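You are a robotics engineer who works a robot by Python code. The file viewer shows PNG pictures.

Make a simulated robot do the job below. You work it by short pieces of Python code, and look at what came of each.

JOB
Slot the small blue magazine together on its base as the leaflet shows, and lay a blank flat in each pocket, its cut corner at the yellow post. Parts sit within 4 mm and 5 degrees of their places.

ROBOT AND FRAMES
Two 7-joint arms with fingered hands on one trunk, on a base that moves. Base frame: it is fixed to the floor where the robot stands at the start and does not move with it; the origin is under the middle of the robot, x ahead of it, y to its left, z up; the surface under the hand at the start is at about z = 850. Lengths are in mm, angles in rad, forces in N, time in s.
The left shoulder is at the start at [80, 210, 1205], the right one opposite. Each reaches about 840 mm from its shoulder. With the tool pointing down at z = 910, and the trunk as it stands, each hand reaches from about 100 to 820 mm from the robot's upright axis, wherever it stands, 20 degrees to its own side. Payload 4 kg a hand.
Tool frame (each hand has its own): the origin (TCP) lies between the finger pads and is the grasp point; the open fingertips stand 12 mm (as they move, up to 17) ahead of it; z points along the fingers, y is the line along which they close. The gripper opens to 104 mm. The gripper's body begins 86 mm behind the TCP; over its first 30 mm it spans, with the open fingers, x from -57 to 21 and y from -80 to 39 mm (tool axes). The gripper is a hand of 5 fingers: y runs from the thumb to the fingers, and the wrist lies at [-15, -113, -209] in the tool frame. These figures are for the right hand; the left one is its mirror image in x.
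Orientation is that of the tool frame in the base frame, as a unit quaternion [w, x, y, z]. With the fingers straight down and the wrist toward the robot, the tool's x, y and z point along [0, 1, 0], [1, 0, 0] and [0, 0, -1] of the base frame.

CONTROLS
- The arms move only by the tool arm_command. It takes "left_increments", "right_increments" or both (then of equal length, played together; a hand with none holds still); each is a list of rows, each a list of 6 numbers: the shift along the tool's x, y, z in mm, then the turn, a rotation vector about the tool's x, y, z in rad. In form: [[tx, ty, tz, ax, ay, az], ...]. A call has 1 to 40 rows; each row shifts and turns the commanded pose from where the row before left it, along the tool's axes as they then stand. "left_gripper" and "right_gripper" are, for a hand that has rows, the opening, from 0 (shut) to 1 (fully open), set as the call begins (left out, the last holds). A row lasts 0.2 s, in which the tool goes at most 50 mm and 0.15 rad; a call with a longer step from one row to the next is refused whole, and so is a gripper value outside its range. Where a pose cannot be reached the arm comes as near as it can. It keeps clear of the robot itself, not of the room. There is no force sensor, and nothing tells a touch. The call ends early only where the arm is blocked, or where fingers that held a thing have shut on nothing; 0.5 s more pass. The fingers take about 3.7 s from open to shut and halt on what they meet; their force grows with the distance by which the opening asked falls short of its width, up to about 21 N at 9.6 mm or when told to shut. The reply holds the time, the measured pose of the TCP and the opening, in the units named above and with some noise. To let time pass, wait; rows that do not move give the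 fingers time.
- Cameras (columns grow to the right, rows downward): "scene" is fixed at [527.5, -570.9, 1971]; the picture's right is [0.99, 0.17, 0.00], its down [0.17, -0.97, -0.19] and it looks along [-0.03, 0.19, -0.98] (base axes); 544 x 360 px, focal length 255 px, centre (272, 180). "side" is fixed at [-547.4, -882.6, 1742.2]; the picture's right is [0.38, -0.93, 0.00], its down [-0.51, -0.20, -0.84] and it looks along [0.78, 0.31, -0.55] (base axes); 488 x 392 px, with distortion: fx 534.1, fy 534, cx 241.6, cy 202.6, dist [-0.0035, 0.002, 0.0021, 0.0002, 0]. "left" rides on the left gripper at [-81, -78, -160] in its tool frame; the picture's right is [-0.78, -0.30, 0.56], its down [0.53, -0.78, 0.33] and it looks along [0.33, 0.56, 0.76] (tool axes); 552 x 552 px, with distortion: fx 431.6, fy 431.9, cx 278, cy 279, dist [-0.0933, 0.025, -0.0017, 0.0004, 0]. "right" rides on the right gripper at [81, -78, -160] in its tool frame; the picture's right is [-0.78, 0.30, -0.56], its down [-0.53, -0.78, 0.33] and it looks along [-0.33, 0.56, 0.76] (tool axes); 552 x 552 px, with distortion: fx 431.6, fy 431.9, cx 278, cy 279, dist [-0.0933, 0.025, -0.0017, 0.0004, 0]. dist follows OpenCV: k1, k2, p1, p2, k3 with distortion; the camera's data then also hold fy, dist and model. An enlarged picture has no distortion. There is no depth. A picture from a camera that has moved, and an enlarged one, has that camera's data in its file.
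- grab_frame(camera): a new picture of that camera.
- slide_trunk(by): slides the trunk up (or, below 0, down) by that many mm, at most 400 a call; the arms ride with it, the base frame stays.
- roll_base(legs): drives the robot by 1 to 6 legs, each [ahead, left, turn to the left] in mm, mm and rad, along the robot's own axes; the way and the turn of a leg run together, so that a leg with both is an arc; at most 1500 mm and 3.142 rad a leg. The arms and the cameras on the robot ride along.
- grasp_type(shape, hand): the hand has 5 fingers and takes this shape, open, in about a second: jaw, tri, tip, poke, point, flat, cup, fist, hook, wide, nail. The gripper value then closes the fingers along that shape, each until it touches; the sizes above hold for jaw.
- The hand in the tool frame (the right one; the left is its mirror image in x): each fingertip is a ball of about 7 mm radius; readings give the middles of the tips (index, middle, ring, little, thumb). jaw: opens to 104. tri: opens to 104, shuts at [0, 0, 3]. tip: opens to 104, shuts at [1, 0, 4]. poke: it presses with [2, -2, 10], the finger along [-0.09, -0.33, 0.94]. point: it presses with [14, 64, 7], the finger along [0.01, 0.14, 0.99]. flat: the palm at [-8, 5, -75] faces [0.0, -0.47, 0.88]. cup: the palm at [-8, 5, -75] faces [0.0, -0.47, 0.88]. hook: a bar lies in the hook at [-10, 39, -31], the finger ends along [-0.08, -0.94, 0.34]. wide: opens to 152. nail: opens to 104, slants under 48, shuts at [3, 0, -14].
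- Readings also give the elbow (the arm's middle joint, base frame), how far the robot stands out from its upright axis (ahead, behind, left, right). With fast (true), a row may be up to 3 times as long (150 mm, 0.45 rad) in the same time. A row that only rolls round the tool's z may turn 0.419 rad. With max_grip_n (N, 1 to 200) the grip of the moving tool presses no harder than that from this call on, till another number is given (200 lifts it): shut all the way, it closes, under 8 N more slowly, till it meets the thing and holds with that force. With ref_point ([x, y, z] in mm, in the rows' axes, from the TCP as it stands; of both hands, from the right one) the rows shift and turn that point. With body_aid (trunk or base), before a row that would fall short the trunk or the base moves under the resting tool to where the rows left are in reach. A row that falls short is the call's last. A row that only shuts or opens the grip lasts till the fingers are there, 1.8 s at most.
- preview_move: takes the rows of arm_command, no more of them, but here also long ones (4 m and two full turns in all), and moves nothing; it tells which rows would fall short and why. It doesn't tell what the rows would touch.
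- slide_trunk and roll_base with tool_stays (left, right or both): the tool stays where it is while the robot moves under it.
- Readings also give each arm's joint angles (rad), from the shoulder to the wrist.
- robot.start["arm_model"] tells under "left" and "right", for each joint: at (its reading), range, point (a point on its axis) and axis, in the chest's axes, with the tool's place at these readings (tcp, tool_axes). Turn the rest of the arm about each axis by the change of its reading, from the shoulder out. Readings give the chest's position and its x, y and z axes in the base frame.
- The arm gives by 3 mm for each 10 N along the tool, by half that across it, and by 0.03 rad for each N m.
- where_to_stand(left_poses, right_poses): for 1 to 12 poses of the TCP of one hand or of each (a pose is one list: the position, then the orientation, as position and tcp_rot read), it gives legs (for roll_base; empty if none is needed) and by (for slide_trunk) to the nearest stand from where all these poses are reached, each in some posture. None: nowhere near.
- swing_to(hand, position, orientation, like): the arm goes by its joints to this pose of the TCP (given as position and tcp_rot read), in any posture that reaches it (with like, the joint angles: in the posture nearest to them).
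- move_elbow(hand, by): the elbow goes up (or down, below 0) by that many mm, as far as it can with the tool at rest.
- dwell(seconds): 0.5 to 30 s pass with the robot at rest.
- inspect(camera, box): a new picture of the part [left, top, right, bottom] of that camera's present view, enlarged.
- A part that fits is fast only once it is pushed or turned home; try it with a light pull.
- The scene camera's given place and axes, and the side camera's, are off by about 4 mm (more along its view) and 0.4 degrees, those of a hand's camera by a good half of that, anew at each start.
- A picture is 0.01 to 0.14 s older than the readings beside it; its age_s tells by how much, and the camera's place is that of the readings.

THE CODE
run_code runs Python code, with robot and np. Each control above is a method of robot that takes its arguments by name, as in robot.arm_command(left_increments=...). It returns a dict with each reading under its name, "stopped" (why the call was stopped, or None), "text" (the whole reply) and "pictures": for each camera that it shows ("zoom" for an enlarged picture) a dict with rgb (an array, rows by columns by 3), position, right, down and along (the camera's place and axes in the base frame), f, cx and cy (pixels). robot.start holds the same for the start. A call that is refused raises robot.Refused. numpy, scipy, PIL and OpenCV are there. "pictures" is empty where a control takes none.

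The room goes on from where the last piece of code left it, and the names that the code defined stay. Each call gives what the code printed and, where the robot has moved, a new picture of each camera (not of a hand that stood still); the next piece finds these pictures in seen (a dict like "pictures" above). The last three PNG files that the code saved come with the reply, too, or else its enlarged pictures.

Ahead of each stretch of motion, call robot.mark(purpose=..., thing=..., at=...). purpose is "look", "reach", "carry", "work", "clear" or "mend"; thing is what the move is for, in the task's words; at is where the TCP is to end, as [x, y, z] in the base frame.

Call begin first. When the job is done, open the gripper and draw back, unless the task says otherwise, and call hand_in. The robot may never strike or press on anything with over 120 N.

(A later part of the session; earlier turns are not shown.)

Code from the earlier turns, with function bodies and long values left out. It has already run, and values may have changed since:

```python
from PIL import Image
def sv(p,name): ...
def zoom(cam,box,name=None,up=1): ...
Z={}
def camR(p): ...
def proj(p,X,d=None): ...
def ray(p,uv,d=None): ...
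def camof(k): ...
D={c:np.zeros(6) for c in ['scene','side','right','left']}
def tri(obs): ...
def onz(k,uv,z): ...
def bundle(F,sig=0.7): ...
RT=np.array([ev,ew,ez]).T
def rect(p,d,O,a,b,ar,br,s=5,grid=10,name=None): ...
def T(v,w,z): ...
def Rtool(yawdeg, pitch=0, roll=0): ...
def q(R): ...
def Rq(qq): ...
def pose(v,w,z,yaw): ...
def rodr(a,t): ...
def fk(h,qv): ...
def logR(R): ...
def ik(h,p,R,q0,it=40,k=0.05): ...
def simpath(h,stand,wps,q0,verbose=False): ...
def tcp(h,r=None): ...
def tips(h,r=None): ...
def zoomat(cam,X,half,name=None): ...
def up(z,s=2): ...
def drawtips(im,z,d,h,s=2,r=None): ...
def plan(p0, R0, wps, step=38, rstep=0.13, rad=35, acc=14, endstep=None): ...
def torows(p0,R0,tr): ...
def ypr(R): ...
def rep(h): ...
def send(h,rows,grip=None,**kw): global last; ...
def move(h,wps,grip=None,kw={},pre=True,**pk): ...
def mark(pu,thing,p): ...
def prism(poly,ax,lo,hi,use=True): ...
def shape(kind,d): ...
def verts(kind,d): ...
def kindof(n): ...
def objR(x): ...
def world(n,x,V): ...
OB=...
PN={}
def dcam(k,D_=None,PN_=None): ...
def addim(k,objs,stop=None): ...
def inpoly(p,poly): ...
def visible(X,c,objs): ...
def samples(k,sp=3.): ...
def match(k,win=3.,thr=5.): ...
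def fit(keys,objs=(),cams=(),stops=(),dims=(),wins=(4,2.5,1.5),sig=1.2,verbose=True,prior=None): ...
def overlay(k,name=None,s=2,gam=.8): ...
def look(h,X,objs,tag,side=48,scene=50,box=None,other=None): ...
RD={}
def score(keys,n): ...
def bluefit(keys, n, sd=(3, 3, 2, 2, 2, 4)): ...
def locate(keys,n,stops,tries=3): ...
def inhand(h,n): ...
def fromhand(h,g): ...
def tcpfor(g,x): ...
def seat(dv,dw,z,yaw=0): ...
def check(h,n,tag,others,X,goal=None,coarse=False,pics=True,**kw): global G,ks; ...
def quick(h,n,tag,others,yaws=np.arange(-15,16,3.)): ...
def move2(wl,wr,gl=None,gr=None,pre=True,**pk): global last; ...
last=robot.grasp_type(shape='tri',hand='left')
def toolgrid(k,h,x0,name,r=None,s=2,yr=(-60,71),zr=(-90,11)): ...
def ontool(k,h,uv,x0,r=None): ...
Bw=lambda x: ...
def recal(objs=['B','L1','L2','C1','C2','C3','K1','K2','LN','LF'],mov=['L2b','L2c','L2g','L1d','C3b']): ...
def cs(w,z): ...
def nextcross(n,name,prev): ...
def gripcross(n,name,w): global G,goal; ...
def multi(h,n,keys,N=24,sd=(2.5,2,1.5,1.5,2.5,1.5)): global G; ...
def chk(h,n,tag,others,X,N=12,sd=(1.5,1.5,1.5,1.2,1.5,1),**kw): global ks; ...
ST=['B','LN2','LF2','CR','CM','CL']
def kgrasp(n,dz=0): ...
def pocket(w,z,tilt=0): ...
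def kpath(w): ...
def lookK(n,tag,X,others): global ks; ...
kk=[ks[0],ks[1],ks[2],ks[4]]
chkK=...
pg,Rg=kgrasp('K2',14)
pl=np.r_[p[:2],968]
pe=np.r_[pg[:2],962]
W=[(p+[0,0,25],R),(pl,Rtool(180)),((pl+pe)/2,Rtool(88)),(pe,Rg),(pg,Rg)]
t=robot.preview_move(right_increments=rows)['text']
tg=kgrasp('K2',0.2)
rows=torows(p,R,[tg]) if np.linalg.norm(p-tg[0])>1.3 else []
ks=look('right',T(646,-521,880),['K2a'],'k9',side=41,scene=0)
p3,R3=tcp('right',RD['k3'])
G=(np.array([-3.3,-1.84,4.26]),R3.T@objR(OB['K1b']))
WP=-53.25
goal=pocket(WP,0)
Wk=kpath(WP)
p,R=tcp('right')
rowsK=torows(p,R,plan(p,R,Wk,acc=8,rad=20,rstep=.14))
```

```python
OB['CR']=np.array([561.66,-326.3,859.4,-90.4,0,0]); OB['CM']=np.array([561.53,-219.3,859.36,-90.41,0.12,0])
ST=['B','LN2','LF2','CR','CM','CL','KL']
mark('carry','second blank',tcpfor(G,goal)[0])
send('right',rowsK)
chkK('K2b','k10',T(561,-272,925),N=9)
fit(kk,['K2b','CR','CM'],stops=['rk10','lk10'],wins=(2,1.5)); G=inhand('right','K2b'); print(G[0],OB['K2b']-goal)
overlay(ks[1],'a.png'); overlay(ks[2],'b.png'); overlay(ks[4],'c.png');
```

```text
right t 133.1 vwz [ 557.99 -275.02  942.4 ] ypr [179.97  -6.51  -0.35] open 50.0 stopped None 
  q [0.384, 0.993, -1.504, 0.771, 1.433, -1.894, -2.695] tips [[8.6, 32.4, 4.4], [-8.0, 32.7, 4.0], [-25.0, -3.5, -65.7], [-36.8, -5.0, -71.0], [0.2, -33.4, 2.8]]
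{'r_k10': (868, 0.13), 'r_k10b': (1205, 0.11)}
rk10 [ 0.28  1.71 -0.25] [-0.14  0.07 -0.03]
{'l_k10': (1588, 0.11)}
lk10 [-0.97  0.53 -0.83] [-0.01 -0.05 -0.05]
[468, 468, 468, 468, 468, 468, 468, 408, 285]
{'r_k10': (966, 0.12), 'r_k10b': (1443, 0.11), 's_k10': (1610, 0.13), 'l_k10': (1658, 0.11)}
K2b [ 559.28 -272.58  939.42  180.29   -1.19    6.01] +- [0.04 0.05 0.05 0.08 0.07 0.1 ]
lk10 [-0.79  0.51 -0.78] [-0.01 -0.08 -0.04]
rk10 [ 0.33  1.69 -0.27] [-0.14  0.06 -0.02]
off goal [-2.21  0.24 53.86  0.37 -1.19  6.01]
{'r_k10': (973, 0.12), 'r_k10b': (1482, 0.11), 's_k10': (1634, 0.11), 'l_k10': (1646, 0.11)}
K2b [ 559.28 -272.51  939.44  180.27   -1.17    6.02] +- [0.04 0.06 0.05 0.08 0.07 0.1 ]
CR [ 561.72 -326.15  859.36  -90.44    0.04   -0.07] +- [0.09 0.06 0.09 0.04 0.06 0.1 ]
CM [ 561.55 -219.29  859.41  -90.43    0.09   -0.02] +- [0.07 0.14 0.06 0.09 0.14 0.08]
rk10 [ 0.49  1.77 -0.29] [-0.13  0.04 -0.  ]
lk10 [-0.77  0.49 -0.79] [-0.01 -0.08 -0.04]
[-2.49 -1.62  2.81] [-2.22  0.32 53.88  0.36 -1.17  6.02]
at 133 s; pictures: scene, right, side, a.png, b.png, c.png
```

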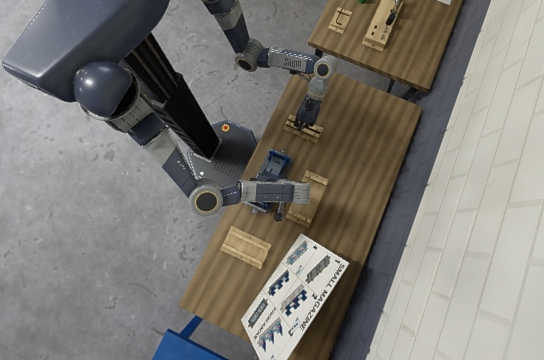

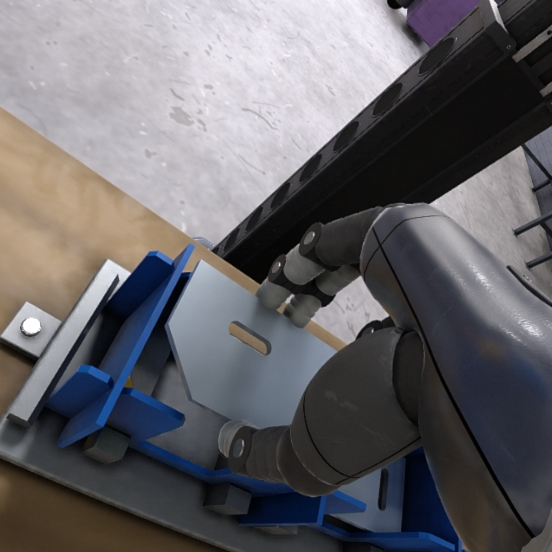

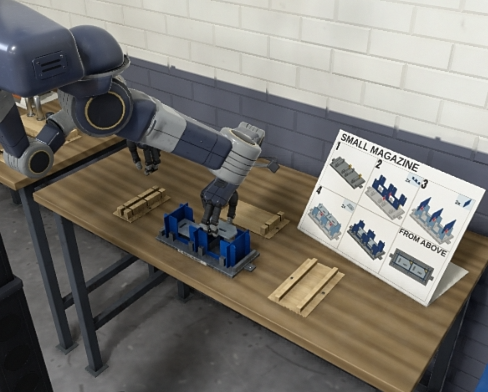

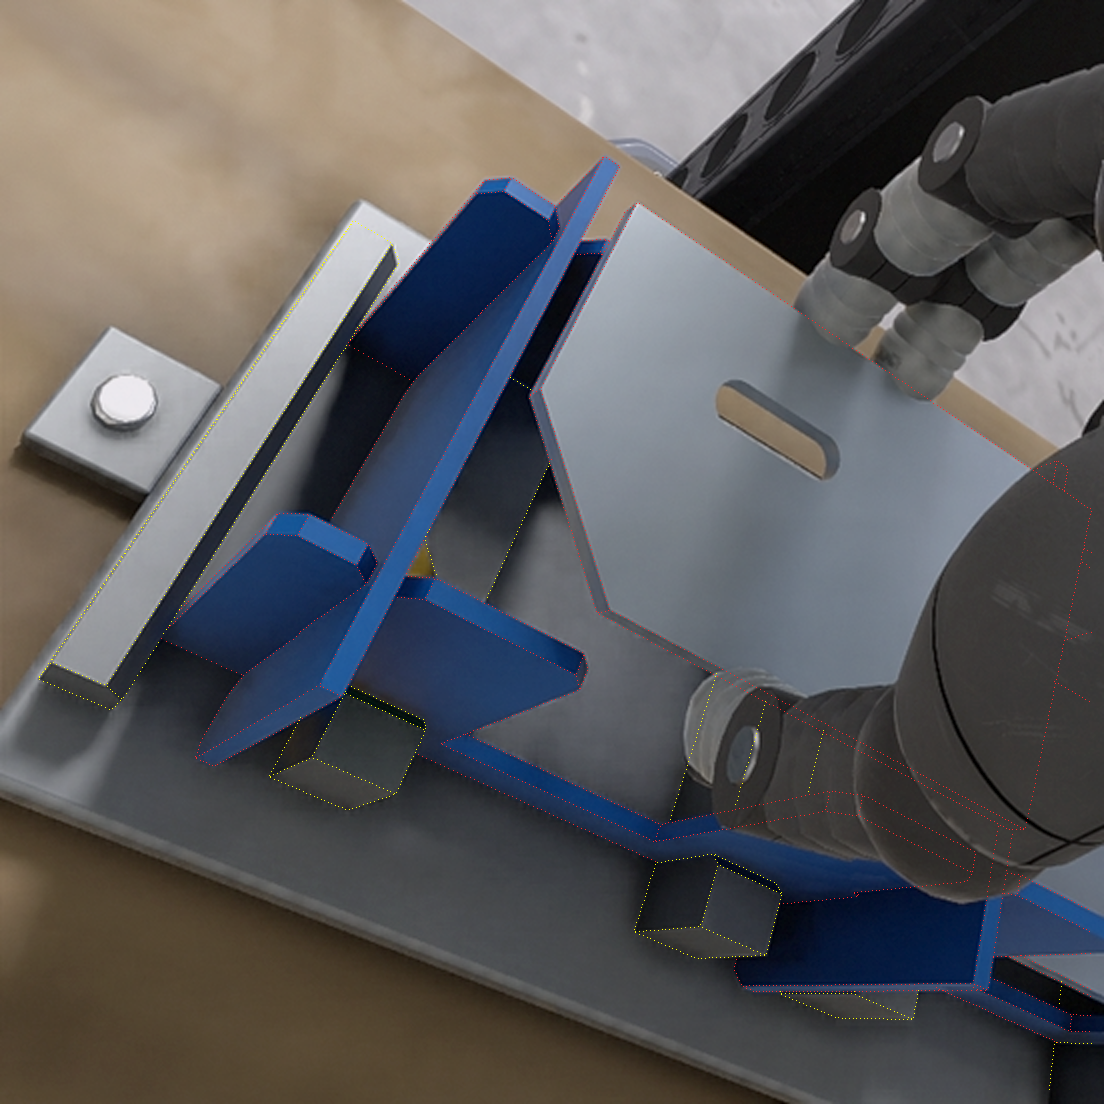

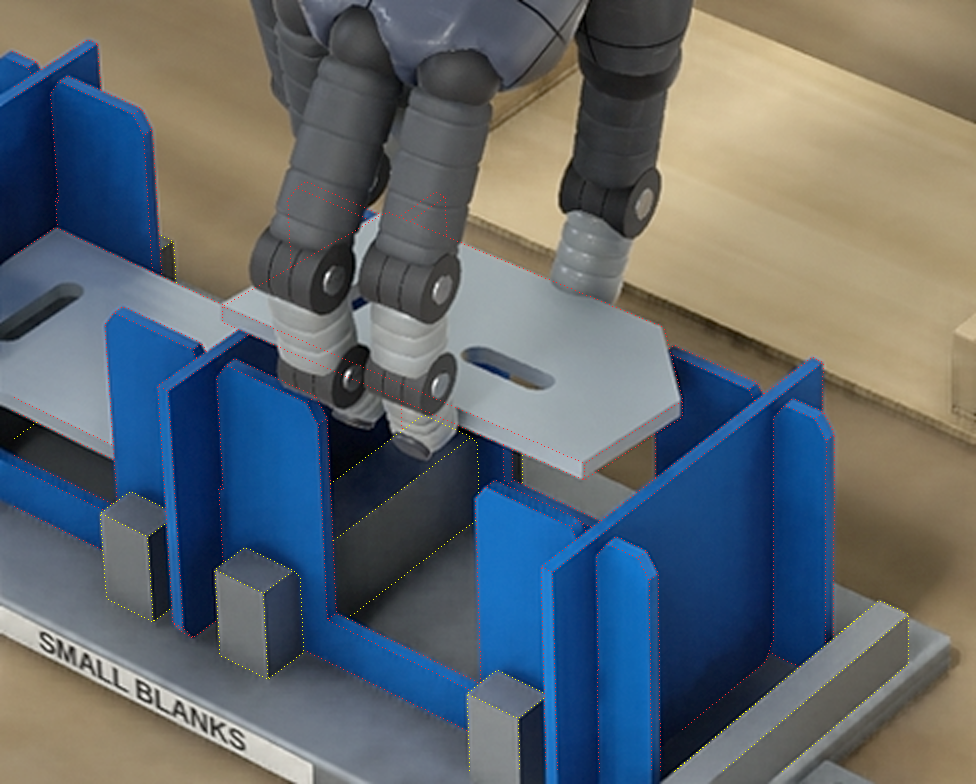

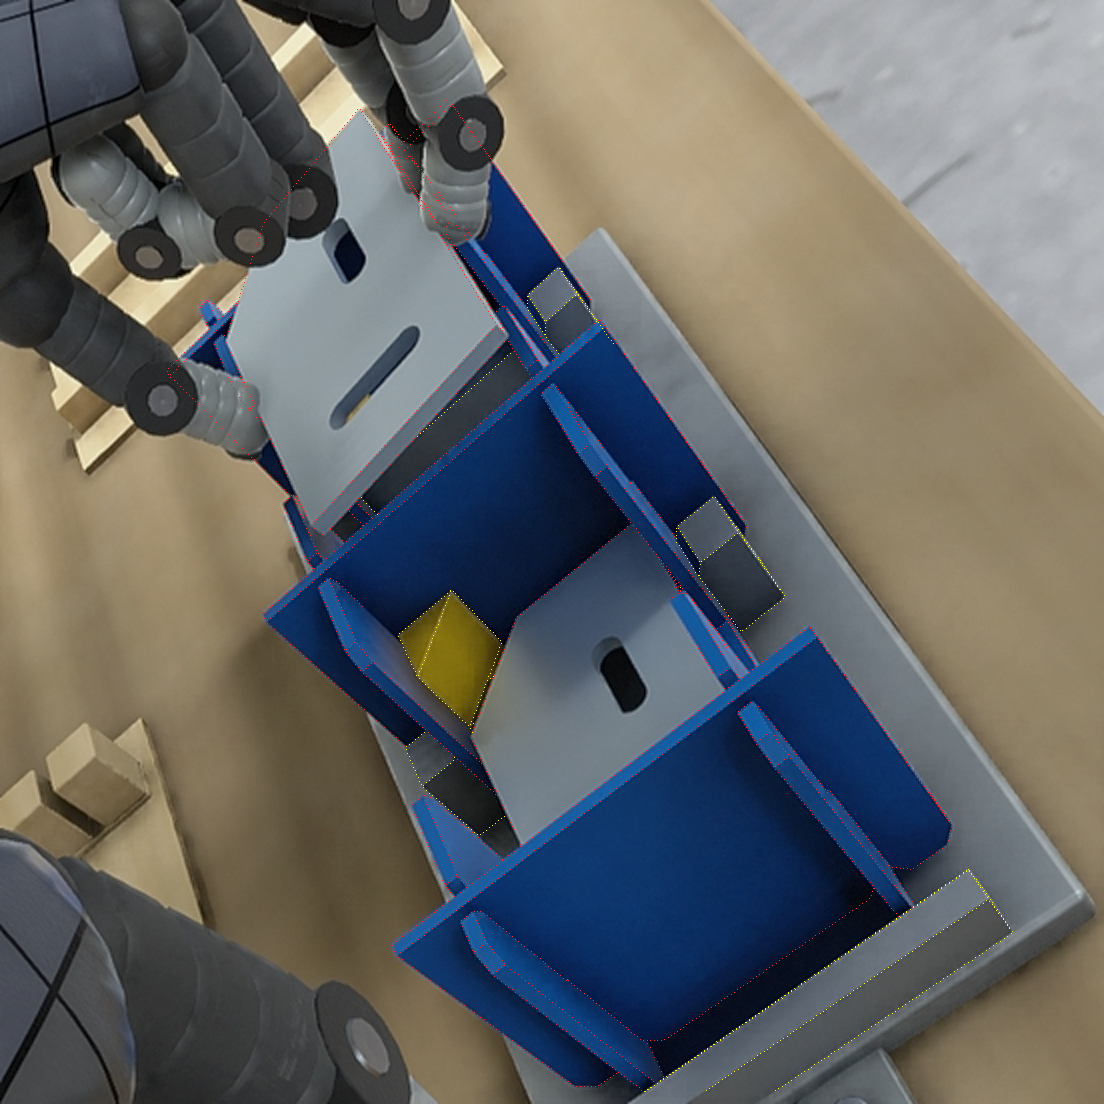

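```python
def pk2(z):
    x=pocket(WP,z,6.4); x[4]=-0.8; return x
p,R=tcp('right'); x=pk2(52); x[0]-=0.4
send('right',torows(p,R,[tcpfor(G,x)]))
chkK('K2c','k11',T(561,-272,925),N=5)
overlay(ks[4],'c.png');
```

```text
right t 134.0 vwz [ 560.67 -276.88  941.9 ] ypr [179.49  -7.22  -0.72] open 50.0 stopped None 
  q [0.365, 0.993, -1.496, 0.73, 1.44, -1.895, -2.714] tips [[8.6, 32.4, 4.4], [-8.0, 32.7, 4.0], [-25.0, -3.5, -65.7], [-36.8, -5.0, -71.0], [0.2, -33.4, 2.8]]
{'r_k11': (554, 0.17), 'r_k11b': (800, 0.16)}
rk11 [-0.19  0.79 -1.06] [-0.26  0.36 -0.2 ]
{'l_k11': (1574, 0.11)}
lk11 [-0.9   0.46 -0.91] [-0.01 -0.06 -0.04]
[412, 411, 407, 325, 278]
{'r_k11': (870, 0.12), 'r_k11b': (1441, 0.11), 's_k11': (1634, 0.11), 'l_k11': (1653, 0.11)}
K2c [ 560.9  -272.94  937.14  179.78   -0.73    6.77] +- [0.04 0.05 0.04 0.08 0.06 0.1 ]
lk11 [-0.74  0.44 -0.82] [-0.01 -0.08 -0.04]
rk11 [ 1.27  1.56 -1.22] [-0.1   0.09 -0.01]
off goal [-0.6  -0.11 51.58 -0.13 -0.73  6.77]
at 134 s; pictures: scene, side, c.png
```

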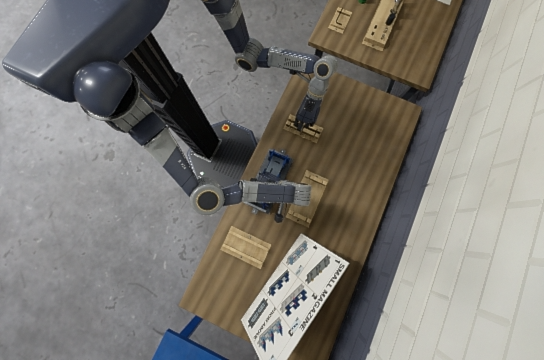

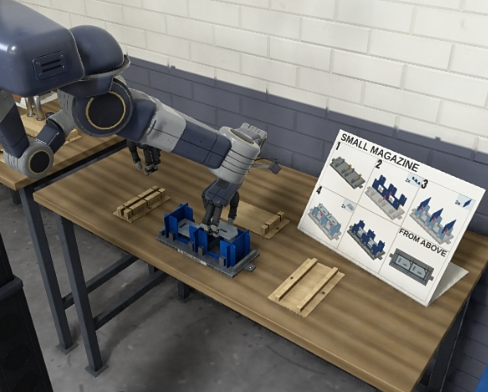

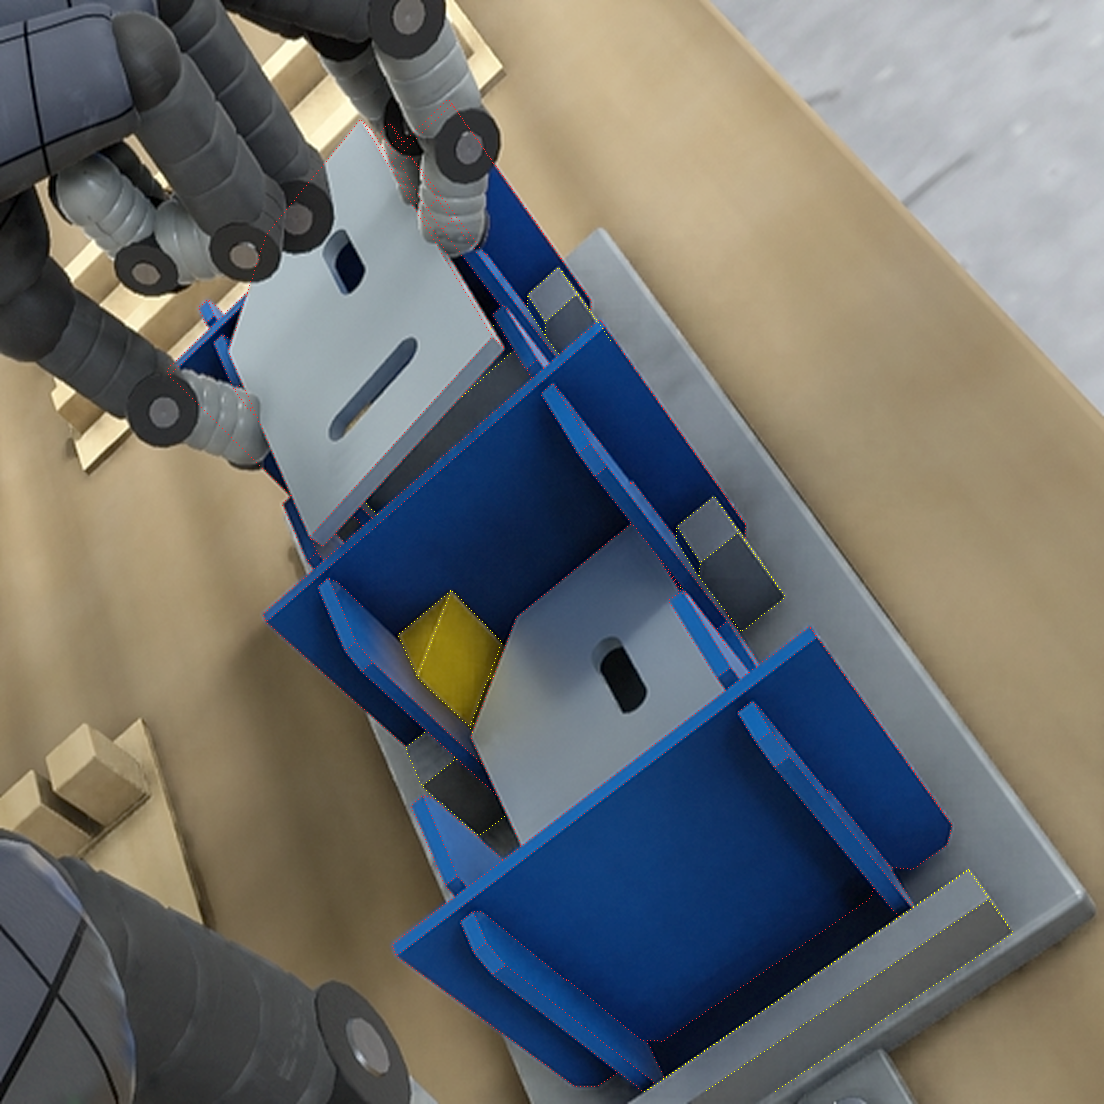

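```python
def pk2(z):
    x=pocket(WP,z,6.7); x[4]=-0.7; return x
p,R=tcp('right')
send('right',torows(p,R,[tcpfor(G,pk2(z)) for z in (50,47,43,39,34,29)]))
chkK('K2d','k12',T(561,-272,915),N=5)
overlay(ks[2],'b.png'); overlay(ks[4],'c.png');
```

```text
right t 135.6 vwz [ 560.75 -276.03  919.1 ] ypr [179.49  -7.22  -0.72] open 50.0 stopped None 
  q [0.311, 0.969, -1.491, 0.625, 1.424, -1.852, -2.775] tips [[8.6, 32.4, 4.4], [-8.0, 32.7, 4.0], [-25.0, -3.5, -65.7], [-36.8, -5.0, -71.0], [0.2, -33.4, 2.8]]
{'r_k12': (800, 0.12), 'r_k12b': (1224, 0.11)}
rk12 [0.81 1.43 0.52] [-0.07  0.03 -0.01]
{'l_k12': (1518, 0.1)}
lk12 [-0.92  0.53 -0.78] [-0.01 -0.06 -0.05]
[263, 246, 220, 177, 172]
{'r_k12': (851, 0.11), 'r_k12b': (1317, 0.11), 's_k12': (1564, 0.13), 'l_k12': (1516, 0.1)}
K2d [ 561.84 -273.14  913.94  179.84   -0.77    6.67] +- [0.06 0.1  0.07 0.15 0.14 0.16]
lk12 [-0.75  0.48 -0.71] [-0.01 -0.09 -0.04]
rk12 [0.79 1.4  0.52] [-0.07  0.04 -0.01]
off goal [ 0.35 -0.31 28.38 -0.08 -0.77  6.67]
at 136 s; pictures: scene, right, side, b.png, c.png
```

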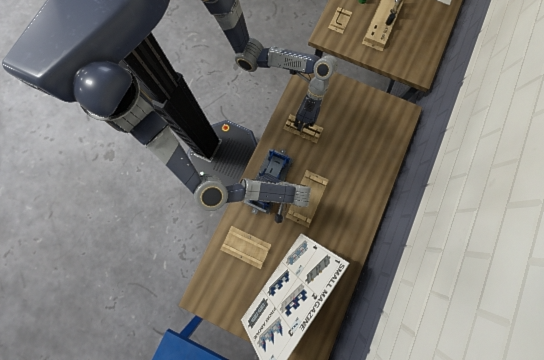

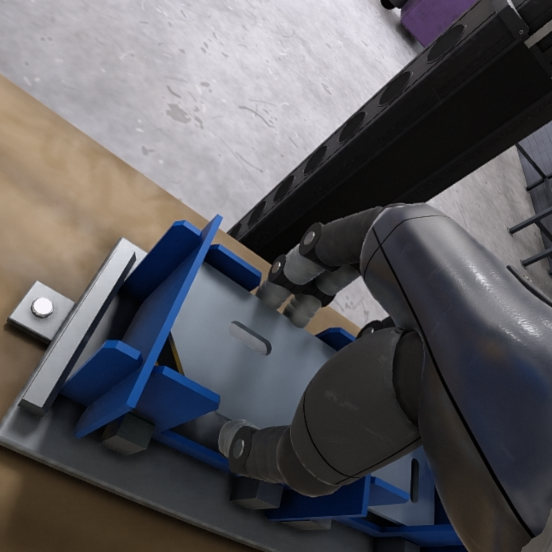

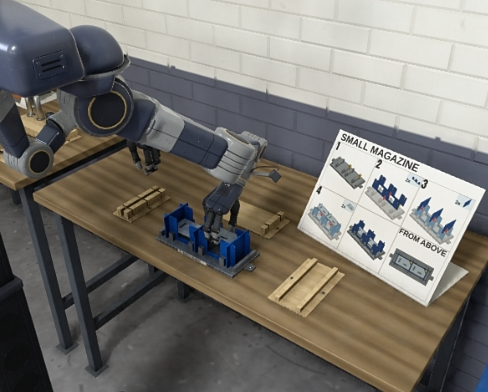

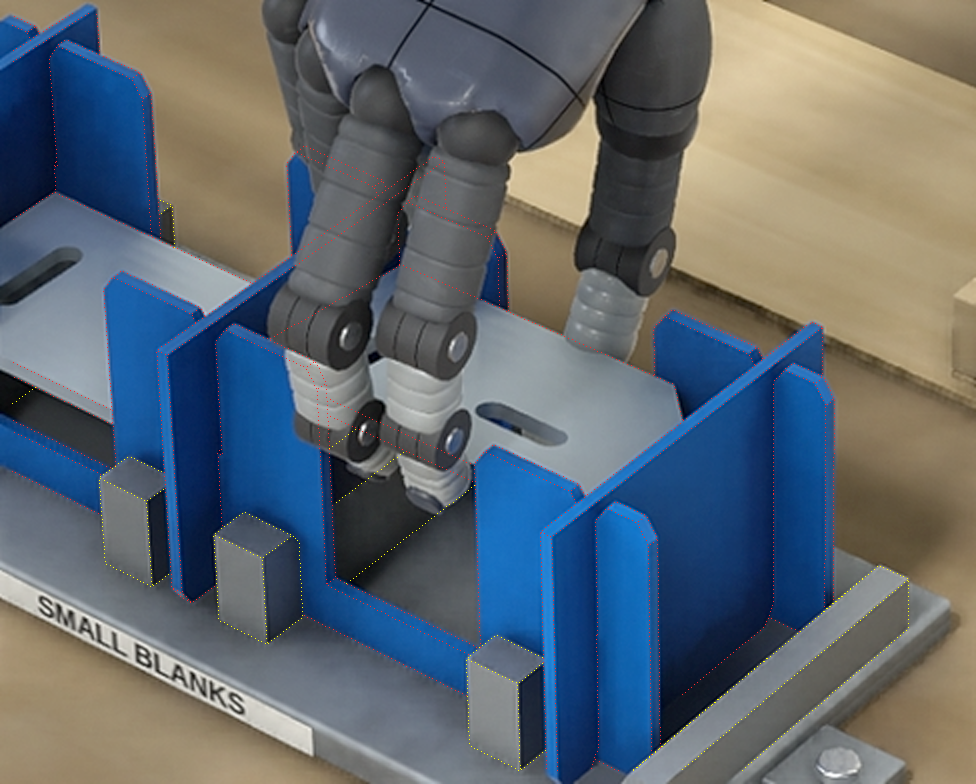

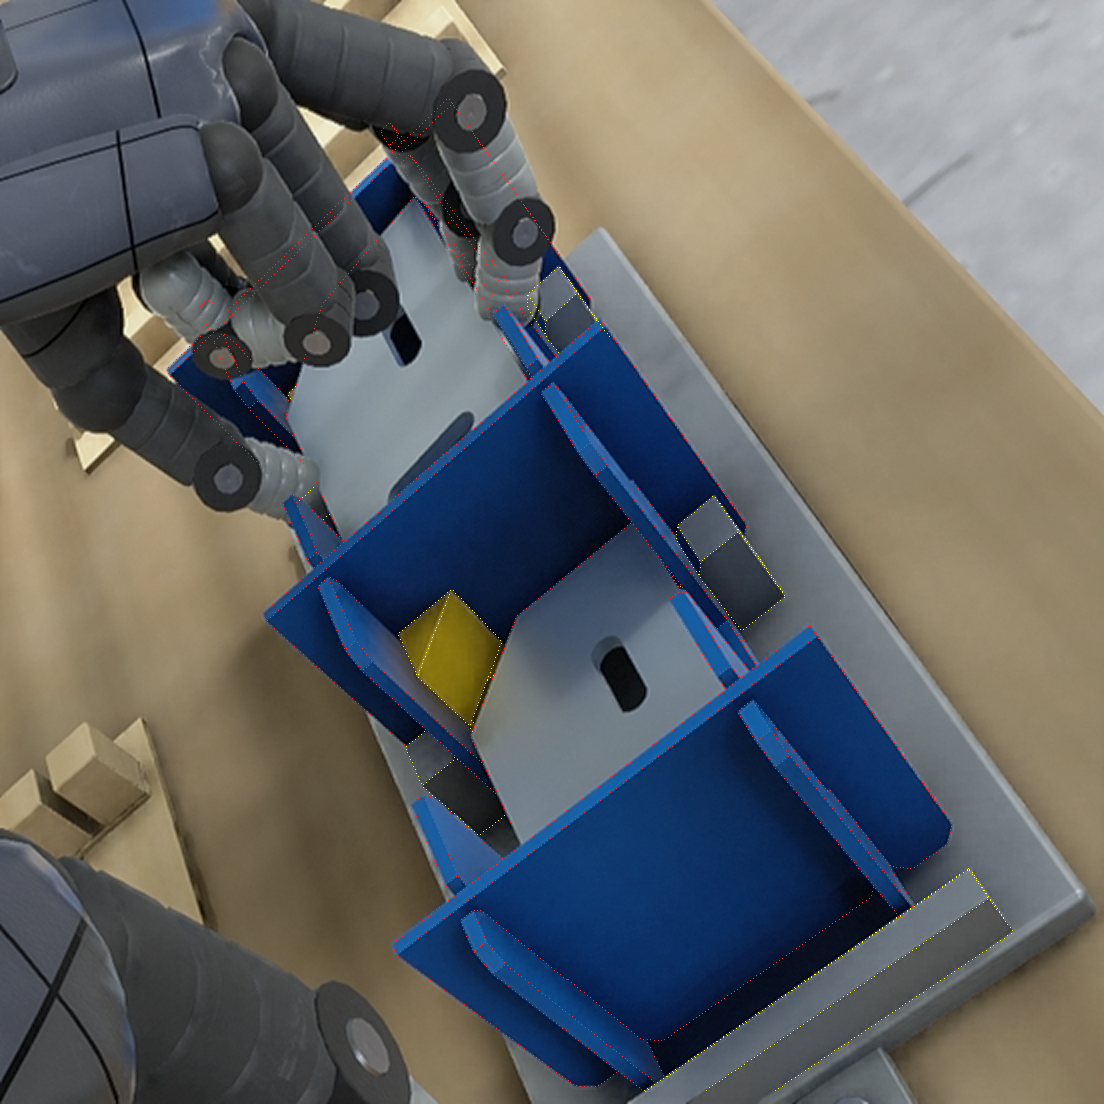

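```python
p,R=tcp('right')
rows=torows(p,R,[tcpfor(G,pk2(z)) for z in (25,20,14,9,5.5,3.4)])
t=robot.preview_move(right_increments=rows)['text']; assert t.startswith('every row'),t
send('right',rows)
chkK('K2e','k13',T(561,-272,900))
if abs(OB['K2e'][2]-goal[2])<5.5 and not last['stopped']:
    p,R=tcp('right'); mark('clear','second blank',p+[0,0,80])
    send('right',[[0]*6],grip=0.63)
    ks=look('right',T(561,-272,900),ST+['KR'],'k14',side=41,scene=0)
    Z['l_k14']=zoom('left',[170,0,430,260]); addim('l_k14',ST+['KR'],'lk14'); ks.append('l_k14'); PN['lk14']=PN['lk13'].copy(); PN['rk14']=PN['rk13'].copy()
    OB['KR']=goal.copy()
    fit(ks,['KR','LN2','LF2'],stops=['rk14','lk14'],wins=(5,3,1.5)); print(OB['KR']-goal)
overlay(ks[1],'a.png'); overlay(ks[2],'b.png'); overlay(ks[-1],'c.png');
```

```text
right t 137.1 vwz [ 561.09 -276.14  893.7 ] ypr [179.49  -7.22  -0.72] open 50.0 stopped None 
  q [0.237, 0.948, -1.478, 0.492, 1.417, -1.801, -2.845] tips [[8.6, 32.4, 4.4], [-8.0, 32.7, 4.0], [-25.0, -3.5, -65.7], [-36.8, -5.0, -71.0], [0.2, -33.4, 2.8]]
{'r_k13': (790, 0.12), 'r_k13b': (1212, 0.13)}
rk13 [ 1.57  0.21 -1.22] [-0.1   0.02  0.01]
{'l_k13': (1485, 0.1)}
lk13 [-0.92  0.54 -0.85] [-0.01 -0.05 -0.05]
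[158, 157, 146, 140, 112]
{'r_k13': (815, 0.13), 'r_k13b': (1263, 0.13), 's_k13': (1500, 0.12), 'l_k13': (1471, 0.11)}
K2e [ 562.45 -273.03  889.85  179.53   -0.33    6.73] +- [0.07 0.55 0.09 0.3  0.43 0.18]
lk13 [-0.72  0.49 -0.76] [-0.02 -0.08 -0.04]
rk13 [ 1.52  0.22 -1.19] [-0.09  0.04  0.01]
off goal [ 0.96 -0.21  4.29 -0.38 -0.33  6.73]
right t 138.6 vwz [ 562.03 -274.64  894.  ] ypr [179.49  -7.22  -0.72] open 65.7 stopped None 
  q [0.236, 0.946, -1.477, 0.487, 1.417, -1.801, -2.848] tips [[8.4, 39.4, 3.7], [-8.2, 40.4, 4.0], [-25.5, -6.5, -56.3], [-36.2, -8.7, -63.2], [-0.7, -41.2, 3.0]]
{'r_k14': (823, 0.11), 'r_k14b': (1302, 0.12), 's_k14': (1487, 0.09), 'l_k14': (1516, 0.11)}
KR [ 562.13 -273.14  885.64  179.53    0.65   -0.18] +- [0.06 0.34 0.08 0.23 0.3  0.14]
LN2 [ 530.68 -219.49  859.44   -0.05    0.02   -0.04] +- [0.06 0.05 0.05 0.02 0.03 0.07]
LF2 [ 592.44 -220.    859.47   -0.07    0.02   -0.02] +- [0.05 0.04 0.07 0.02 0.03 0.05]
rk14 [1.7  1.64 0.67] [-0.01  0.06 -0.14]
lk14 [-0.64  0.23 -0.21] [-0.06 -0.02  0.02]
[ 0.64 -0.31  0.08 -0.38  0.65 -0.18]
at 139 s; pictures: scene, right, side, a.png, b.png, c.png
```

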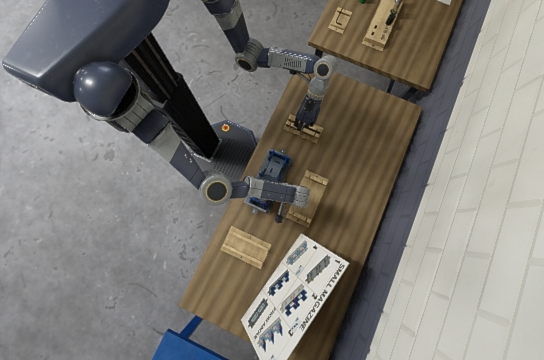

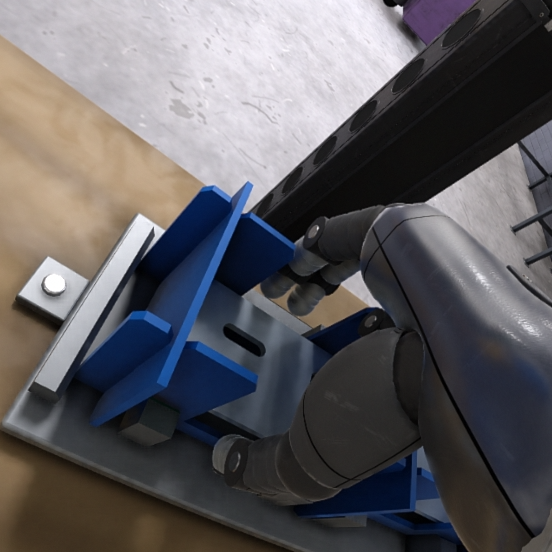

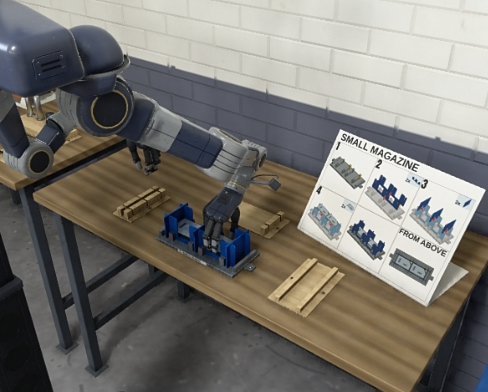

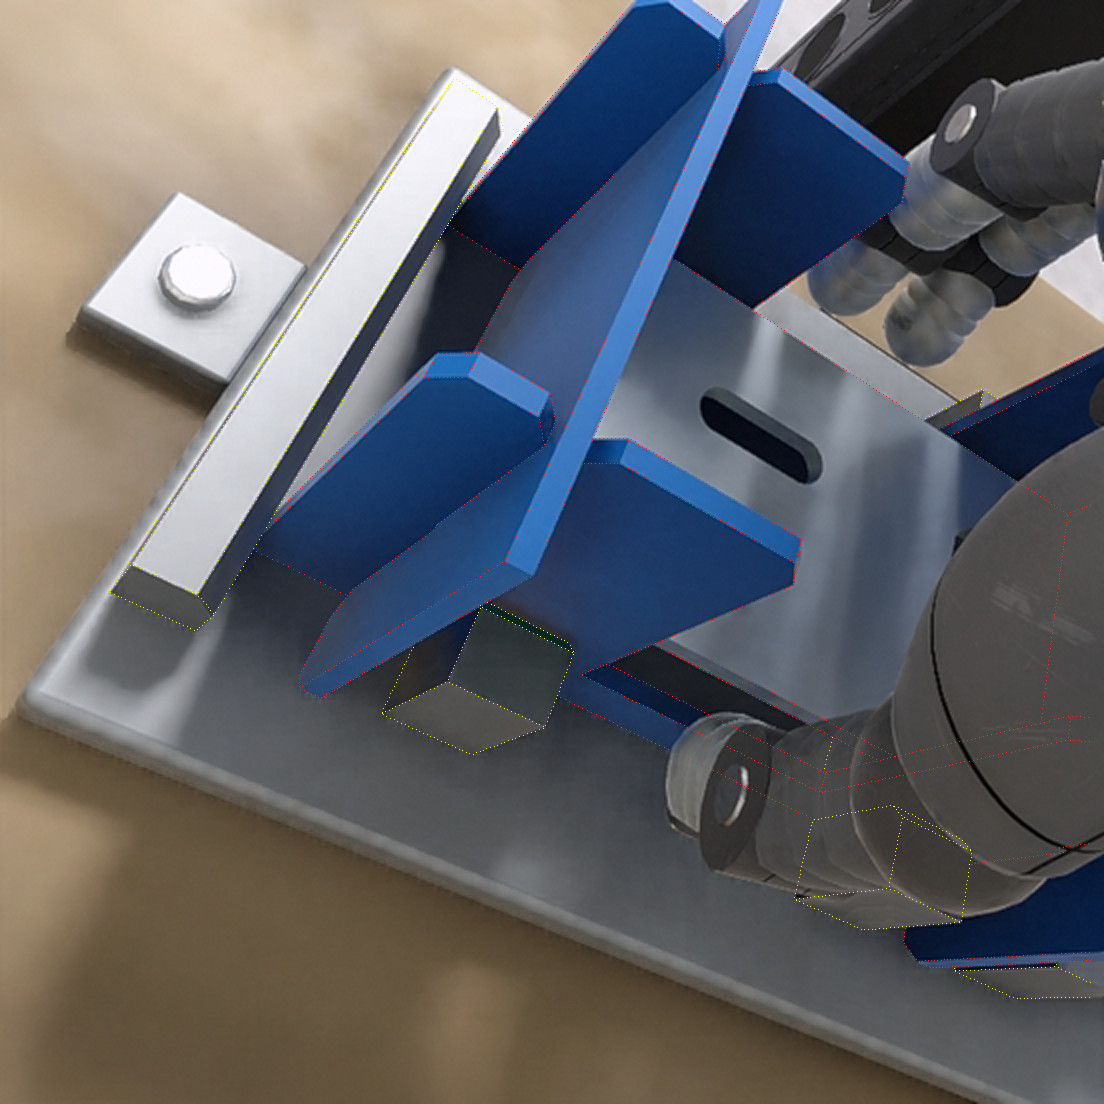

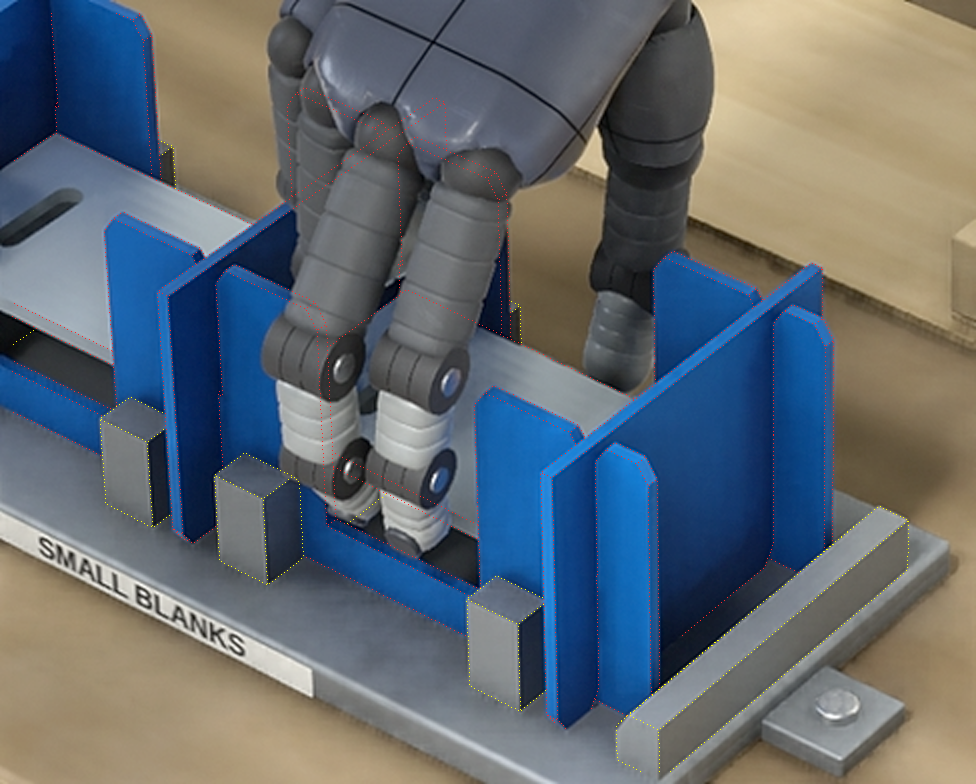

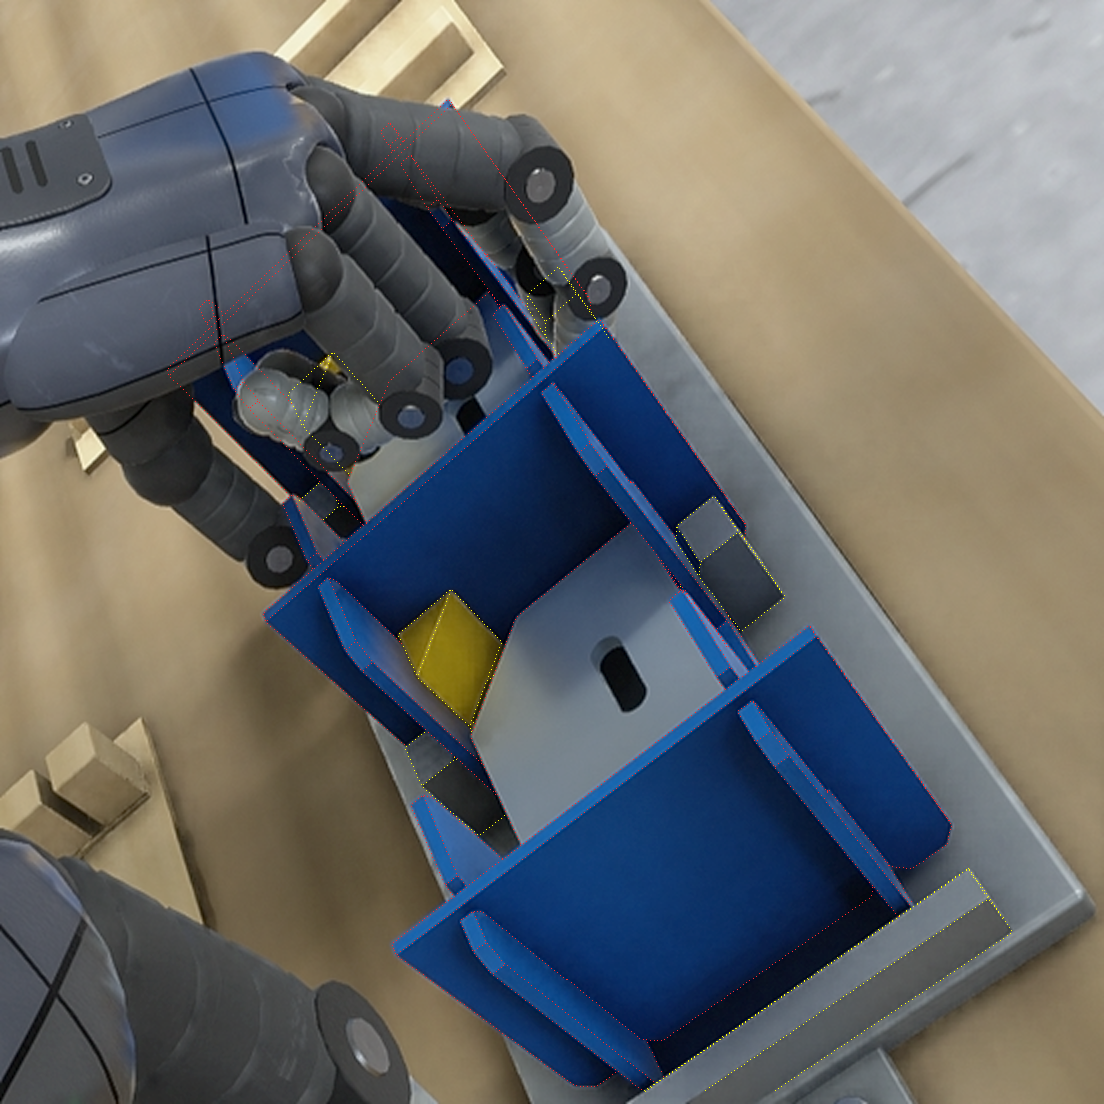

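```python
p,R=tcp('right'); pe=T(500,-460,1020)
mark('clear','magazine',pe)
move2([(T(550,70,1040),Rtool(-80))],[(p+[0,0,25],R),(np.r_[p[:2],972],Rtool(180)),(pe,Rtool(95))],gl=1.0,gr=1.0,acc=8,rad=18,rstep=.14)
ALL=ST+['KR']
Z['sc_f']=zoomat('scene',T(560,-221,900),50,'a.png'); addim('sc_f',ALL)
Z['s_f']=zoomat('side',T(560,-221,895),55,'b.png'); addim('s_f',ALL)
Z['l_f']=zoomat('left',T(560,-210,895),115,'c.png'); addim('l_f',ALL,'lf')
fit(['l_f'],[],stops=['lf'],wins=(7,4,2,1.5))
fit(['sc_f','s_f','l_f'],ALL[1:],stops=['lf'],wins=(2,1.5))
for n,g in dict(LN2=seat(-31,0,0),LF2=seat(31,0,0),CR=seat(0,-106,0,-90),CM=seat(0,0,0,-90),CL=seat(0,106,0,-90),KL=seat(0,53,26.1,180),KR=seat(0,-53,26.1,180)).items(): print('off',n,OB[n]-g)
```

```text
18 every row is in reach
left fingertips at the last pose, as now bent (base frame): [[539.0, -95.0, 1035.0], [556.0, -95.0, 1035.0], [574.0, -72.0, 1094.0], [585.0, -72.0, 1101.0], [550.0, -58.0, 1037.0]]
right fingertips at the last pose, as now bent (base frame): [[358.0, -536.0, 1015.0], [375.0, -539.0, 1015.0], [384.0, -587.0, 1076.0], [394.0, -592.0, 1082.0], [353.0, -617.0, 1016.0]]
left t 143.1 vwz [ 550.52   70.59 1039.9 ] ypr [-79.79   0.02   0.34] open 103.8 stopped None 
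  q [0.19, 0.271, -0.019, 1.717, 0.695, -1.892, -1.306] tips [[-9.3, 58.6, 2.6], [8.7, 59.7, 4.3], [25.4, -6.9, -54.8], [35.7, -8.0, -61.7], [-0.3, -58.6, 1.7]]
right t 143.1 vwz [ 498.89 -460.49 1019.2 ] ypr [95.38 -0.14 -0.33] open 96.5 stopped None 
  q [1.47, 0.925, -1.398, 1.326, 1.534, -1.73, -1.817] tips [[9.5, 57.3, 3.0], [-8.5, 59.0, 3.7], [-25.1, -7.2, -55.8], [-36.1, -9.3, -61.7], [0.3, -58.8, 1.5]]
{'l_f': (1846, 0.09)}
lf [-0.03  0.61 -0.08] [ 0.02 -0.03 -0.03]
{'sc_f': (605, 0.15), 's_f': (436, 0.08), 'l_f': (1837, 0.07)}
LN2 [ 530.76 -219.58  859.33   -0.05    0.01   -0.09] +- [0.08 0.15 0.18 0.03 0.04 0.08]
LF2 [ 592.57 -219.99  859.42   -0.06    0.02   -0.08] +- [0.12 0.13 0.16 0.04 0.04 0.12]
CR [ 561.71 -326.16  859.15  -90.41    0.17   -0.05] +- [0.13 0.22 0.12 0.18 0.22 0.16]
CM [ 561.59 -219.46  859.25  -90.38    0.08   -0.07] +- [0.18 0.65 0.12 0.22 0.54 0.2 ]
CL [ 561.66 -113.39  859.44  -90.4     0.01   -0.07] +- [0.11 0.12 0.13 0.15 0.1  0.17]
KL [ 561.5  -165.74  885.53  179.71    0.23    0.18] +- [0.16 0.25 0.27 0.4  0.52 0.55]
KR [ 562.07 -272.88  885.54  180.05    0.27   -0.15] +- [0.19 0.38 0.89 0.41 1.38 0.74]
lf [-0.06  0.49 -0.09] [ 0.   -0.03 -0.02]
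off LN2 [ 0.38 -0.05 -0.13  0.04  0.01 -0.09]
off LF2 [ 0.19 -0.36 -0.03  0.03  0.02 -0.08]
off CR [ 0.49 -0.59 -0.3  -0.32  0.17 -0.05]
off CM [ 0.21  0.11 -0.21 -0.29  0.08 -0.07]
off CL [ 0.12  0.19 -0.01 -0.32  0.01 -0.07]
off KL [ 0.05  0.83 -0.03 -0.21  0.23  0.18]
off KR [ 0.77 -0.31 -0.02  0.13  0.27 -0.15]
at 146 s; pictures: scene, right, left, side, a.png, b.png, c.png
```

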